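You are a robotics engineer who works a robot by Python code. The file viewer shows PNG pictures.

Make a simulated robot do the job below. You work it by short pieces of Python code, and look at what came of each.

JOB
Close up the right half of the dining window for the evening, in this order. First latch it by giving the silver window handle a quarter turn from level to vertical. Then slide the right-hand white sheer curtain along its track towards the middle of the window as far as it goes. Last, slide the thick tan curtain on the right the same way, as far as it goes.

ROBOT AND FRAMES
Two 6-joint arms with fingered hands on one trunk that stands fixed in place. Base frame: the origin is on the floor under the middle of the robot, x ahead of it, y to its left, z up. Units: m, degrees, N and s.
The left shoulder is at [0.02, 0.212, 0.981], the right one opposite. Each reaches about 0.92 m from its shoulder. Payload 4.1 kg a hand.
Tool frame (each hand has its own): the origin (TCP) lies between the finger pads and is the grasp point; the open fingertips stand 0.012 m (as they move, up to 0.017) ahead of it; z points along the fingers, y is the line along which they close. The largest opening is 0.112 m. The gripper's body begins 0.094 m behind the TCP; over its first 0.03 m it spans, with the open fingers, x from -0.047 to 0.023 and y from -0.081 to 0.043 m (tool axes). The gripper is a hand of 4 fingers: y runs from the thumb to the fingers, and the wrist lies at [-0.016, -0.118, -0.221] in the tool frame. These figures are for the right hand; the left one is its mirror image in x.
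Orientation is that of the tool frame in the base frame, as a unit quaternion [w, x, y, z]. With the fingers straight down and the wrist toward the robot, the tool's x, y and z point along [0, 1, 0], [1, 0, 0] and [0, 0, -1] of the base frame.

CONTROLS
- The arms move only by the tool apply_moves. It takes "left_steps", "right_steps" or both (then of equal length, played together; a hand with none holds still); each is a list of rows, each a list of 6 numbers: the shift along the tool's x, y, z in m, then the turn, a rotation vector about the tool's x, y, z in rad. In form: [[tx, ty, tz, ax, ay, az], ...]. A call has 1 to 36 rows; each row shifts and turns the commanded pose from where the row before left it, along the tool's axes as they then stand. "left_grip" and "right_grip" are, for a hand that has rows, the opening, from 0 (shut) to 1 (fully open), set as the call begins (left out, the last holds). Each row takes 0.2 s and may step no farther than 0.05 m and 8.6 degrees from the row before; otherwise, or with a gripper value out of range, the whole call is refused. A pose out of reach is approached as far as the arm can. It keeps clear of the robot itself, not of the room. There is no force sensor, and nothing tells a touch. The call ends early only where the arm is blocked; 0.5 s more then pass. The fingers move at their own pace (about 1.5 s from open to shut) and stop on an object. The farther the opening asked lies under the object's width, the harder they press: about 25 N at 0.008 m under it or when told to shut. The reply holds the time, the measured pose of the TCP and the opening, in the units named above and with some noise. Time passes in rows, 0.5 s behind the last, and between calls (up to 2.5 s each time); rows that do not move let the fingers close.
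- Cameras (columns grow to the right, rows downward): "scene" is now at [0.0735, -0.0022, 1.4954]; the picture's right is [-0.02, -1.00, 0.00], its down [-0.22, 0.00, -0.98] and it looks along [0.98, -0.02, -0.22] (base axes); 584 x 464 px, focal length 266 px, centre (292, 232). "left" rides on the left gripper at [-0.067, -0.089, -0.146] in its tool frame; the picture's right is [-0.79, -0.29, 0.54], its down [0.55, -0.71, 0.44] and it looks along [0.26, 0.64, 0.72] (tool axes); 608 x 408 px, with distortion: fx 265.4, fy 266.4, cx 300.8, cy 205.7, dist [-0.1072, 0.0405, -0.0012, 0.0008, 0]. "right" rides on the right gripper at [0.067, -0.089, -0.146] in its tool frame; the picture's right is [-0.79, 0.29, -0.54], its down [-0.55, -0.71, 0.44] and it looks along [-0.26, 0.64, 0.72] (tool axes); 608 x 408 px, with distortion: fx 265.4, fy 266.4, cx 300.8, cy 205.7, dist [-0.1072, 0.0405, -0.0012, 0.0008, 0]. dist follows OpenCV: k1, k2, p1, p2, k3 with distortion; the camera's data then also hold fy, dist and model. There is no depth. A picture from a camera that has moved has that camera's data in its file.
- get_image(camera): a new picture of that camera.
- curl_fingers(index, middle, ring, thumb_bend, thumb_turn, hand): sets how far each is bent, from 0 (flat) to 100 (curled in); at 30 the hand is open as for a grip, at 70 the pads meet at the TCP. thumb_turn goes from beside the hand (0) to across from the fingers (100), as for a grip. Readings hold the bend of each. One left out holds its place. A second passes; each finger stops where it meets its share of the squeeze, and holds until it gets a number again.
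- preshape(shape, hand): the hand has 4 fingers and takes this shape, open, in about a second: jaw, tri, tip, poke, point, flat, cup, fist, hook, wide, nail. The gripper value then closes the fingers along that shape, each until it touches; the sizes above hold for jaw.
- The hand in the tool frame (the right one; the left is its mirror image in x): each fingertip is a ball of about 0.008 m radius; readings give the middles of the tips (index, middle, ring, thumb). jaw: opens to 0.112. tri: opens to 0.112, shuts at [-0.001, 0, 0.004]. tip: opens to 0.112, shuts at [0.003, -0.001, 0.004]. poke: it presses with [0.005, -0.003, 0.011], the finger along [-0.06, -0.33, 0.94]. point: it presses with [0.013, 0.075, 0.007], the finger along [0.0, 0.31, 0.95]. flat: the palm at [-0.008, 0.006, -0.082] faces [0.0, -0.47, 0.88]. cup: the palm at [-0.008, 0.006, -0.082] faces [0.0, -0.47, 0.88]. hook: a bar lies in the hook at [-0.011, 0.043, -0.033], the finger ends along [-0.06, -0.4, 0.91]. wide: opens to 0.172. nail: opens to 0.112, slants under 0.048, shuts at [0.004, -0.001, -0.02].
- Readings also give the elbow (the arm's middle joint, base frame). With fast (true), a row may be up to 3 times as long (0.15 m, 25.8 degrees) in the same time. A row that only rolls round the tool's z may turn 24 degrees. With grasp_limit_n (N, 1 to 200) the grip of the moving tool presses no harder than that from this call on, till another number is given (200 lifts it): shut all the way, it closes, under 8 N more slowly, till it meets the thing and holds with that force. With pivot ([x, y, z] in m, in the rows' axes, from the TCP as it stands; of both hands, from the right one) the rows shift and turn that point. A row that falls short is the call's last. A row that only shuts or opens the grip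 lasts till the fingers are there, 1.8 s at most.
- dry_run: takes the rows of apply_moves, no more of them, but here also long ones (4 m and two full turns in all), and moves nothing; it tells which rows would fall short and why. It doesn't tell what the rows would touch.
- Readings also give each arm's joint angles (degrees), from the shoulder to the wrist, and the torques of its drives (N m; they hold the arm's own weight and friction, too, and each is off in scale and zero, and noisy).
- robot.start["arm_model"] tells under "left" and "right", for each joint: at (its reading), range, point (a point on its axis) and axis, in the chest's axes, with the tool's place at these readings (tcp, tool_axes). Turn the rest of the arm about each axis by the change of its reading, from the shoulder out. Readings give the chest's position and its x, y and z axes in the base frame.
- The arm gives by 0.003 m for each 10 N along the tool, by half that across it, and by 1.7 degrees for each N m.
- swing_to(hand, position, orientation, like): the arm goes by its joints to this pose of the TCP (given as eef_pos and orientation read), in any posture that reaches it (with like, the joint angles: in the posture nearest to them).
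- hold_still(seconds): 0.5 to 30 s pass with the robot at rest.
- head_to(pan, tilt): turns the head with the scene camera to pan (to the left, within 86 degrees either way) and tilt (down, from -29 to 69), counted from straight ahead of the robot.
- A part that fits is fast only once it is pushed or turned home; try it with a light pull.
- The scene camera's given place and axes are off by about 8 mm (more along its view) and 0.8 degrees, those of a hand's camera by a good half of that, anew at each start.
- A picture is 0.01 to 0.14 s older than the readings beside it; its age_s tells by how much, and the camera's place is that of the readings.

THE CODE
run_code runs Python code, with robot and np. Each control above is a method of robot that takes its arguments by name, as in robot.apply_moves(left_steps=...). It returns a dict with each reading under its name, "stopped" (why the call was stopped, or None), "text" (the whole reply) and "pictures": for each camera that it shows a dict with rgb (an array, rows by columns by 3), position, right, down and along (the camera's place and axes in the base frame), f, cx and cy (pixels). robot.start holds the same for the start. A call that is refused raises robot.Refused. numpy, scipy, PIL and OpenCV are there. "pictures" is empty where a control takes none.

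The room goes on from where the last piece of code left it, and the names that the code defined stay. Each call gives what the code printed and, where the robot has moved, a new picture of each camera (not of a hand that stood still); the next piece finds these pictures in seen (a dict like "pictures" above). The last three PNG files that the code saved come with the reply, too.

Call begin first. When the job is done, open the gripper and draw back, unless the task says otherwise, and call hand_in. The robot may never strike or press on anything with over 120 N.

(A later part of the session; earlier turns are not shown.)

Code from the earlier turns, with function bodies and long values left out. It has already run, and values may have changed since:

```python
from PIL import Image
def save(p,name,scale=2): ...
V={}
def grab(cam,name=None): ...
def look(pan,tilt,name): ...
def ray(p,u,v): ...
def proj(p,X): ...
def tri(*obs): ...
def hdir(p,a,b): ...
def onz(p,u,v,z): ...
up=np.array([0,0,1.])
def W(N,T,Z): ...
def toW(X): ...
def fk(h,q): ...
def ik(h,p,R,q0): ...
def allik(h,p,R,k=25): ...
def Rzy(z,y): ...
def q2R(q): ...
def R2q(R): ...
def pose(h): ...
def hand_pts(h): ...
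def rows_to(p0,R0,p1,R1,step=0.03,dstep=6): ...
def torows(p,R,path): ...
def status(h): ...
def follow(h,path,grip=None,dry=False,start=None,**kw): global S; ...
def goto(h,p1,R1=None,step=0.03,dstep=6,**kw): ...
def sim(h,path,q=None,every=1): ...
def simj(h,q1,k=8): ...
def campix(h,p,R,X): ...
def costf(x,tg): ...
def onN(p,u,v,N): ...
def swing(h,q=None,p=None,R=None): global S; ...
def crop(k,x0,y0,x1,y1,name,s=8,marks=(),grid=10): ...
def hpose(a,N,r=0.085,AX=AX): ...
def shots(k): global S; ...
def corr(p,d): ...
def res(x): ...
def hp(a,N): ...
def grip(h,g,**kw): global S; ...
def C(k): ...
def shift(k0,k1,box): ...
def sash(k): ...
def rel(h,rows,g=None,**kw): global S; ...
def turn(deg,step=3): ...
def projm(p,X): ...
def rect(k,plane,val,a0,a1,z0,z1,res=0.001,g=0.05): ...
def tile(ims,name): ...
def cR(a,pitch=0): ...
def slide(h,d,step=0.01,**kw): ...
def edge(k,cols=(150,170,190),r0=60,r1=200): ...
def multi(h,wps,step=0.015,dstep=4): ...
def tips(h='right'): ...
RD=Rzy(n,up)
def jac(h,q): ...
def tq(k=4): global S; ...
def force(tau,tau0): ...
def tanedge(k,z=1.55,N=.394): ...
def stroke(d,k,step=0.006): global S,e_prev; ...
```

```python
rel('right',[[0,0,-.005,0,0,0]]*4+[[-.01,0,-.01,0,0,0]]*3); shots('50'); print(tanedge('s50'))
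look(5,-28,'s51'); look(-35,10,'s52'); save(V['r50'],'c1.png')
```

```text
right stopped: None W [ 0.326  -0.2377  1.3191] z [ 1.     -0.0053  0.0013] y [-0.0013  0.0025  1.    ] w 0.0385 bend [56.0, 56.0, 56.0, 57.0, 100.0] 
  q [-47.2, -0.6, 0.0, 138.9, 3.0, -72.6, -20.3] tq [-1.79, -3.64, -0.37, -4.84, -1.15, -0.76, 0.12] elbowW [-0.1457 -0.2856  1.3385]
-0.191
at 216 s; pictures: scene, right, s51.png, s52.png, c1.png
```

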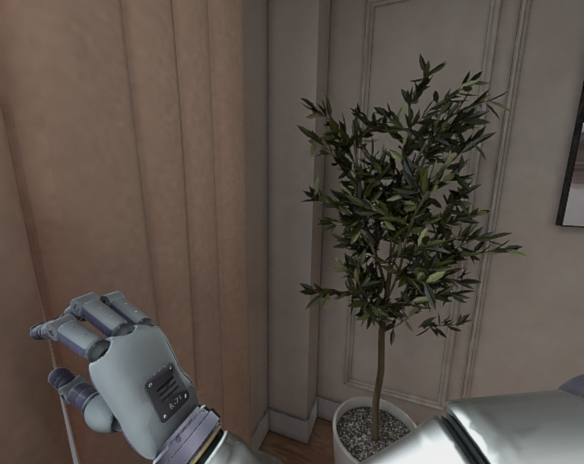

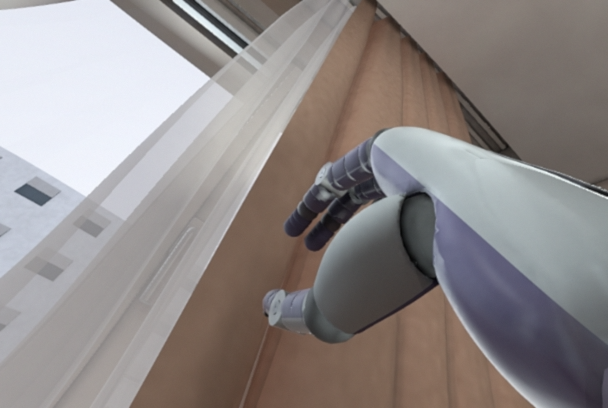

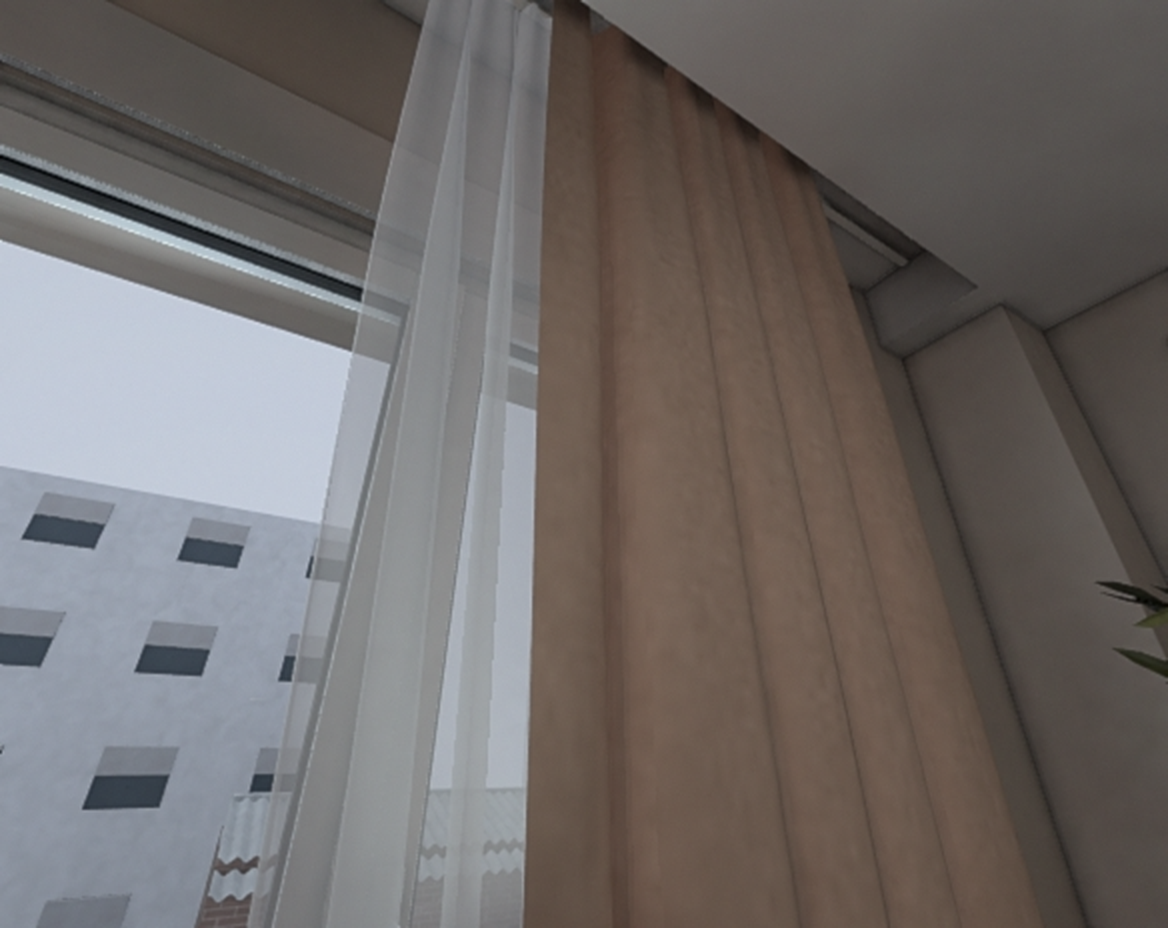

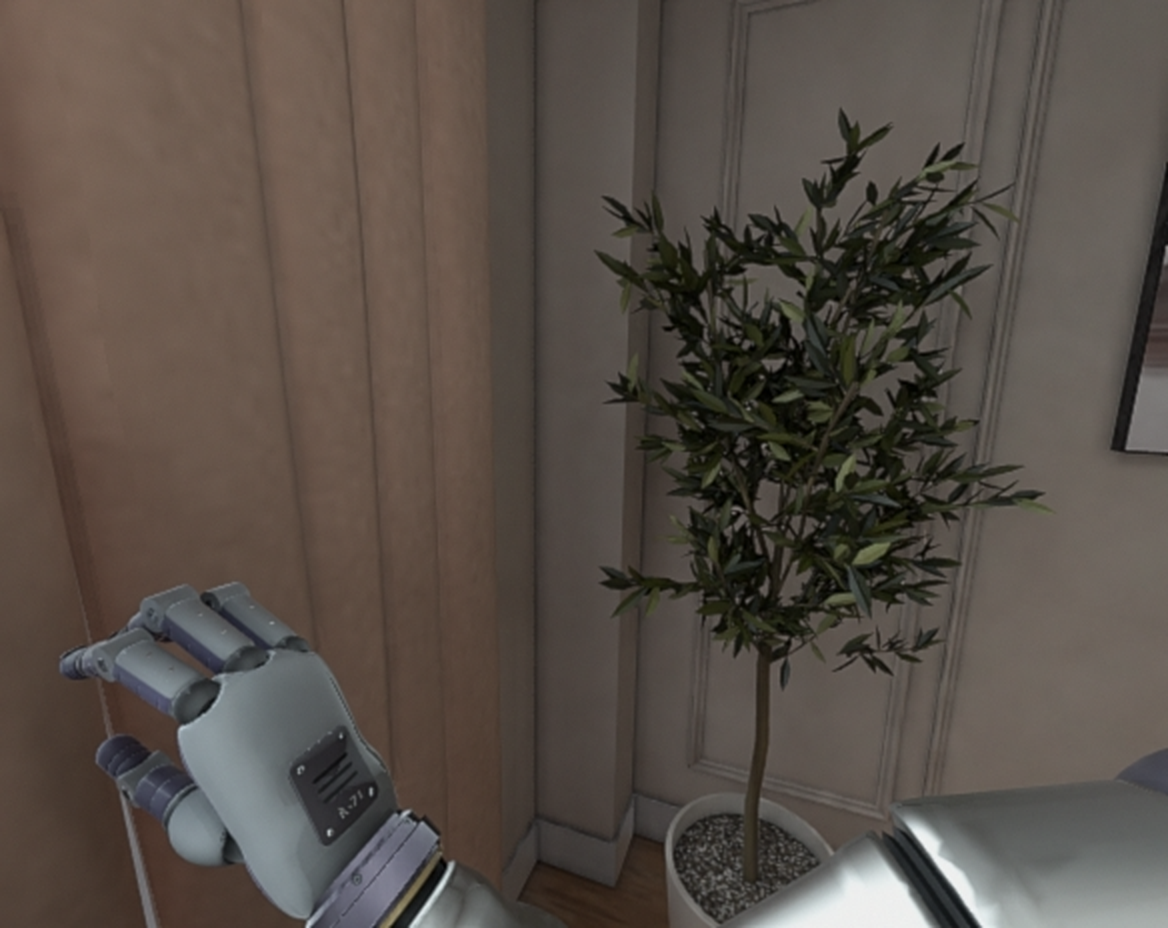

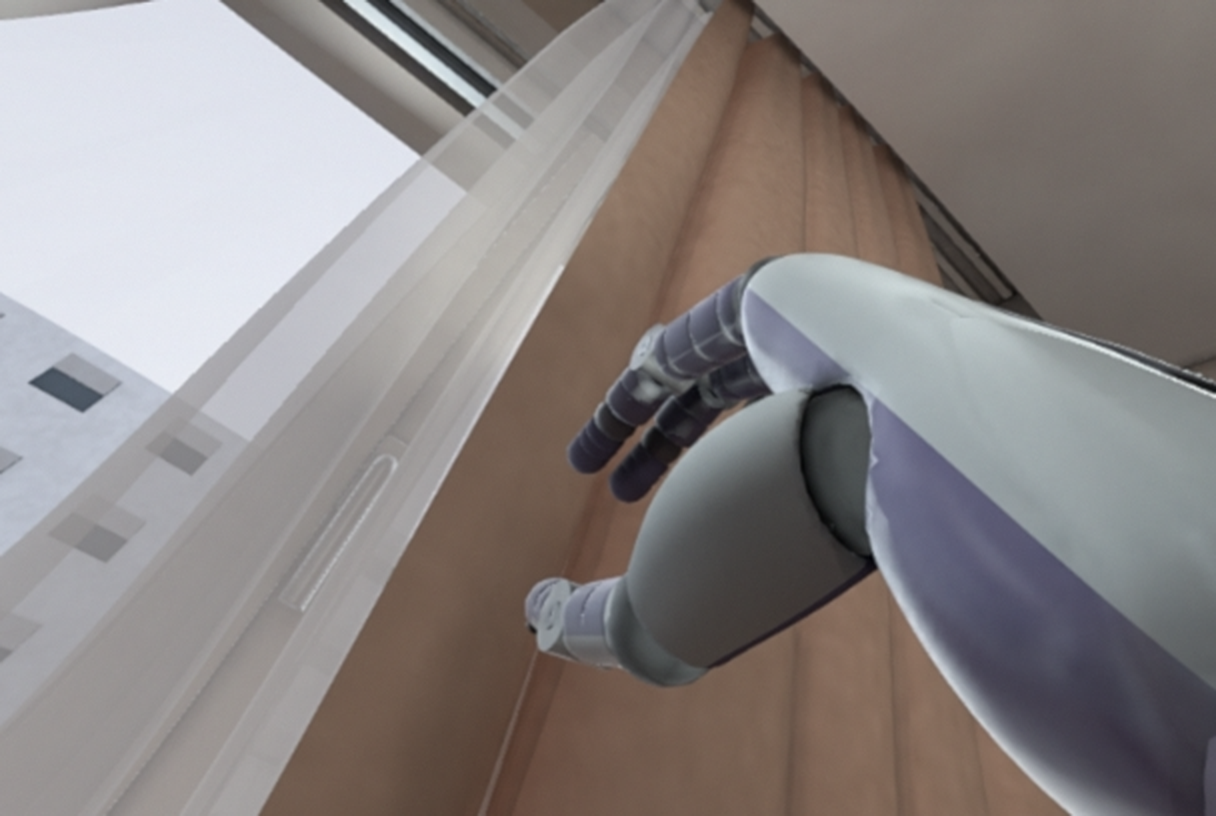

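```python
look(35,-28,'s53'); print(shift('s32','s53',(296,14,345,100)),shift('s32','s53',(100,130,280,300)),shift('a','a2',(130,20,200,80)),shift('s32','s53',(40,20,150,120)))
path=multi('right',[(W(.30,-.36,1.32),RD),(W(.22,-.50,1.22),Rzy(W(.7,-.4,-.6),up))],step=0.025)
sim('right',path,every=2); follow('right',path,dry=True)
```

```text
(array([-0.375, -1.125]), 0.9733246564865112) (array([-0.375, -0.875]), 0.9846579432487488) (array([0.   , 0.125]), 0.9977272152900696) (array([ 0.  , -2.25]), 0.9839875102043152)
0 [-43.  -2.   0. 140.  -1. -72. -17.] e0.000 elb [-0.16 -0.29  1.34] w5 [ 0.1  -0.27  1.2 ] w6 [ 0.16 -0.27  1.24]
2 [-33.  -4.   0. 140. -10. -71. -10.] e0.000 elb [-0.17 -0.29  1.33] w5 [ 0.09 -0.31  1.2 ] w6 [ 0.15 -0.31  1.24]
4 [-24.  -4.   0. 139. -20. -71.  -3.] e0.000 elb [-0.17 -0.29  1.33] w5 [ 0.08 -0.36  1.2 ] w6 [ 0.14 -0.36  1.24]
6 [-18.  -6.   0. 138. -23. -67.   1.] e0.000 elb [-0.18 -0.29  1.33] w5 [ 0.07 -0.38  1.21] w6 [ 0.12 -0.38  1.24]
8 [-17. -10.   0. 139. -19. -58.  -1.] e0.000 elb [-0.21 -0.28  1.33] w5 [ 0.04 -0.38  1.21] w6 [ 0.1  -0.39  1.25]
10 [-17. -14.   0. 138. -14. -48.  -5.] e0.000 elb [-0.23 -0.27  1.32] w5 [ 0.02 -0.38  1.22] w6 [ 0.09 -0.39  1.25]
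12 [-17. -16.   0. 135.  -7. -39. -11.] e0.000 elb [-0.24 -0.27  1.32] w5 [ 0.01 -0.38  1.23] w6 [ 0.07 -0.4   1.25]
14 [-16. -18.   0. 132.   3. -29. -21.] e0.000 elb [-0.25 -0.26  1.32] w5 [ 0.   -0.38  1.24] w6 [ 0.07 -0.41  1.25]
16 [-15. -18.   0. 126.  19. -20. -37.] e0.000 elb [-0.25 -0.26  1.32] w5 [-0.   -0.39  1.25] w6 [ 0.06 -0.42  1.26]
17 [-13. -18.   0. 123.  31. -16. -49.] e0.000 elb [-0.25 -0.26  1.32] w5 [-0.   -0.39  1.26] w6 [ 0.06 -0.43  1.26]
every row is in reach
right fingertips at the last pose, as now bent (base frame): [[0.487, -0.271, 1.241], [0.489, -0.291, 1.241], [0.489, -0.311, 1.244], [0.455, -0.283, 1.196]]
at 218 s; pictures: scene, s53.png
```

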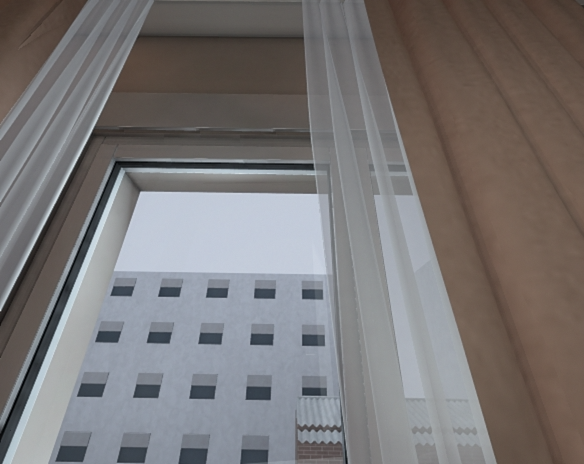

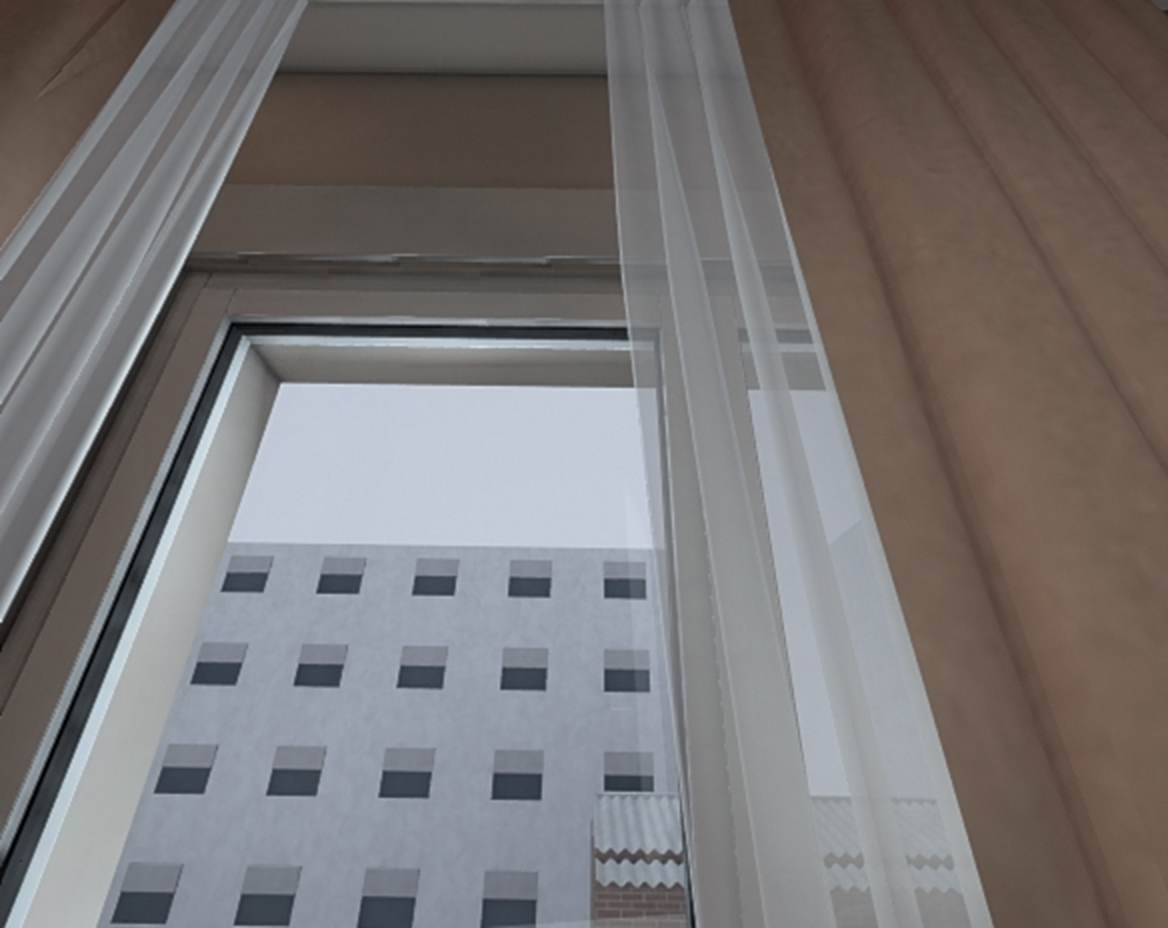

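```python
follow('right',path[:-1]); grip('right',1.0,grasp_limit_n=200)
robot.head_to(pan=5,tilt=10); robot.hold_still(seconds=2); shots('54'); print(tanedge('s54'),tips(),tips('left'))
print(shift('l28','l54',(335,140,420,195)))
tile([Image.fromarray(V[k]['rgb'][120:220,315:445]).resize((650,500),Image.BICUBIC) for k in('l16','l54')],'c1.png'); save(V['s54'],'c2.png')
```

```text
right stopped: None W [ 0.23   -0.489   1.2294] z [ 0.7488 -0.3766 -0.5455] y [ 0.483  -0.2536  0.8381] w 0.0385 bend [56.0, 56.0, 56.0, 57.0, 100.0] 
  q [-14.6, -17.3, 0.0, 126.6, 16.1, -21.0, -34.5] tq [-0.6, -2.25, -0.29, -4.93, -1.0, -1.0, 0.09] elbowW [-0.2496 -0.2625  1.3153]
right stopped: None W [ 0.23   -0.4891  1.2294] z [ 0.7488 -0.3766 -0.5455] y [ 0.483  -0.2536  0.8381] w 0.1069 bend [30.0, 30.0, 30.0, 33.0, 98.0] 
  q [-14.6, -17.3, 0.0, 126.6, 16.3, -21.0, -34.7] tq [-0.9, -2.04, -0.21, -5.19, -1.05, -0.95, 0.09] elbowW [-0.2496 -0.2625  1.3153]
-0.191 [[ 0.2679 -0.4961  1.2799]
 [ 0.2589 -0.5169  1.2795]
 [ 0.2453 -0.5371  1.2831]
 [ 0.2005 -0.4742  1.1747]] [[0.415  0.0818 1.4074]
 [0.4286 0.0978 1.416 ]
 [0.4381 0.1156 1.4257]
 [0.384  0.1648 1.3156]]
(array([0., 0.]), 0.7456620335578918)
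at 231 s; pictures: scene, right, c1.png, c2.png
```

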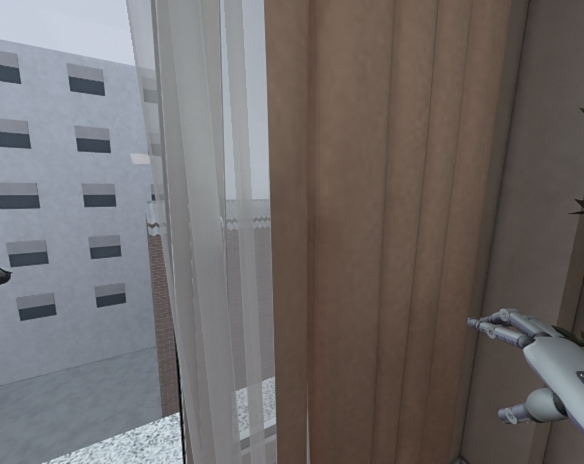

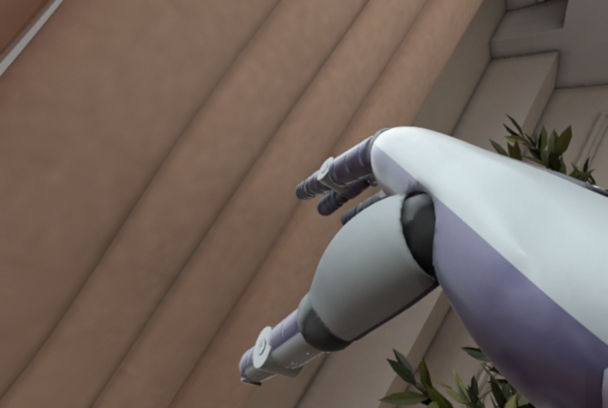

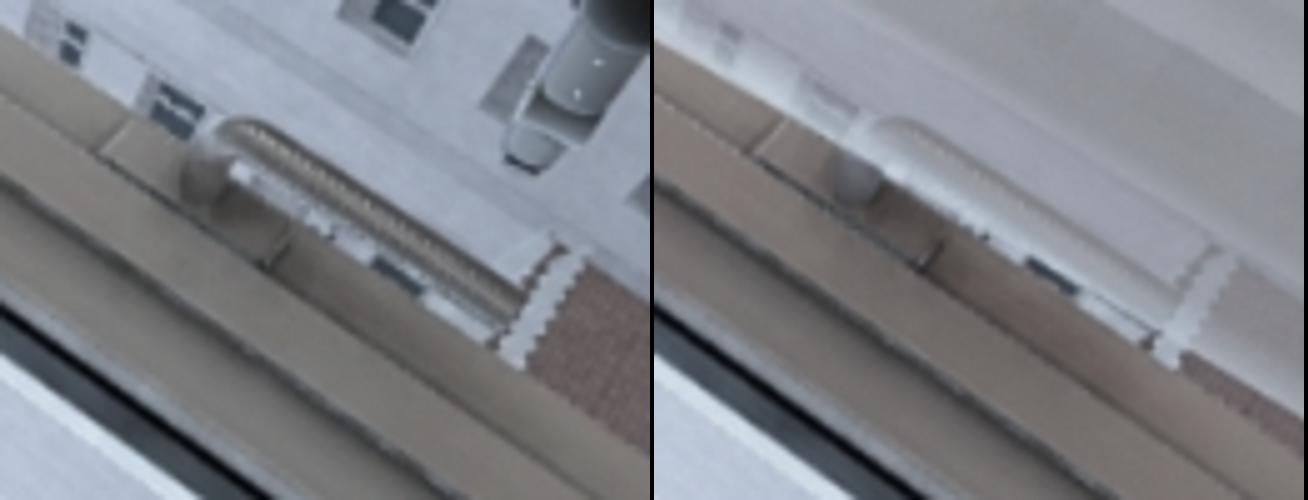

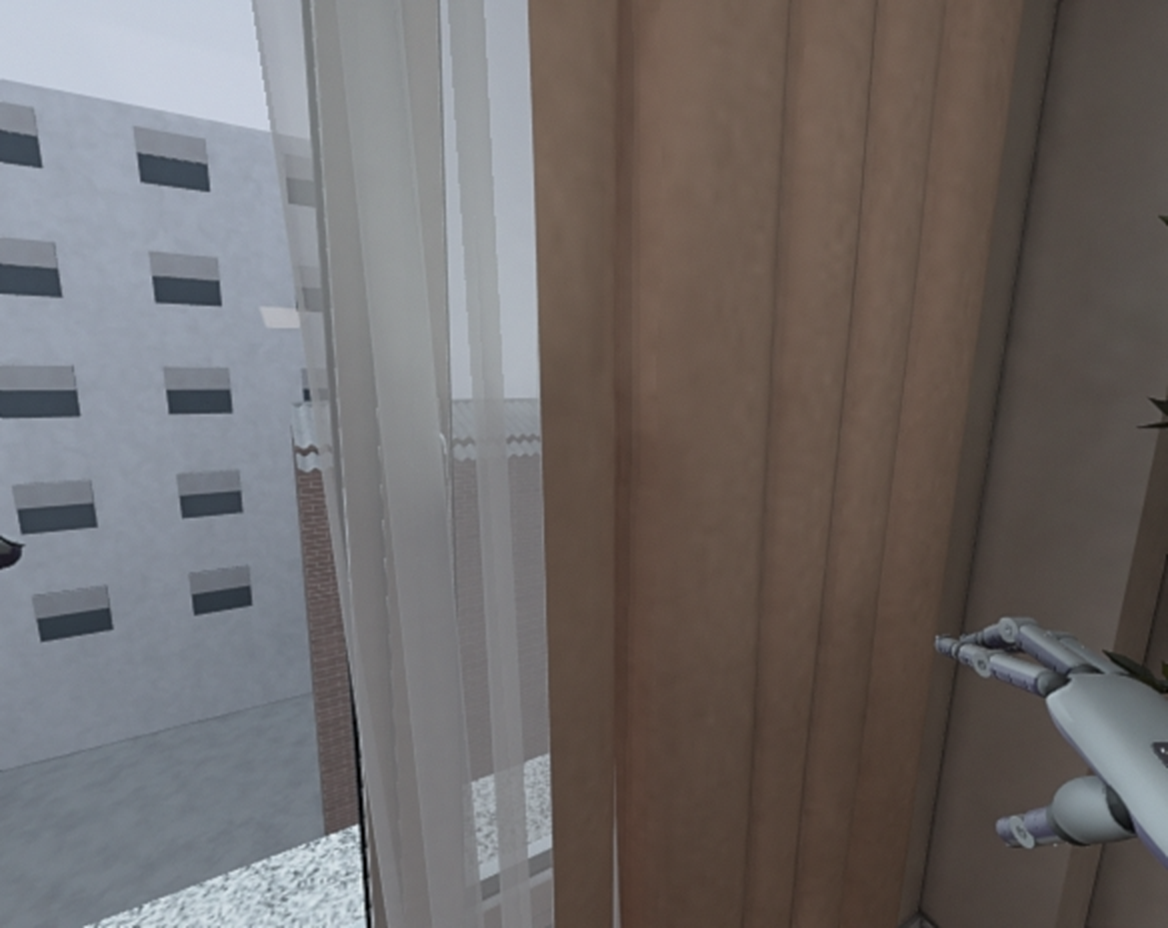

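Request:
hand_in()

```text
Handed in.
```

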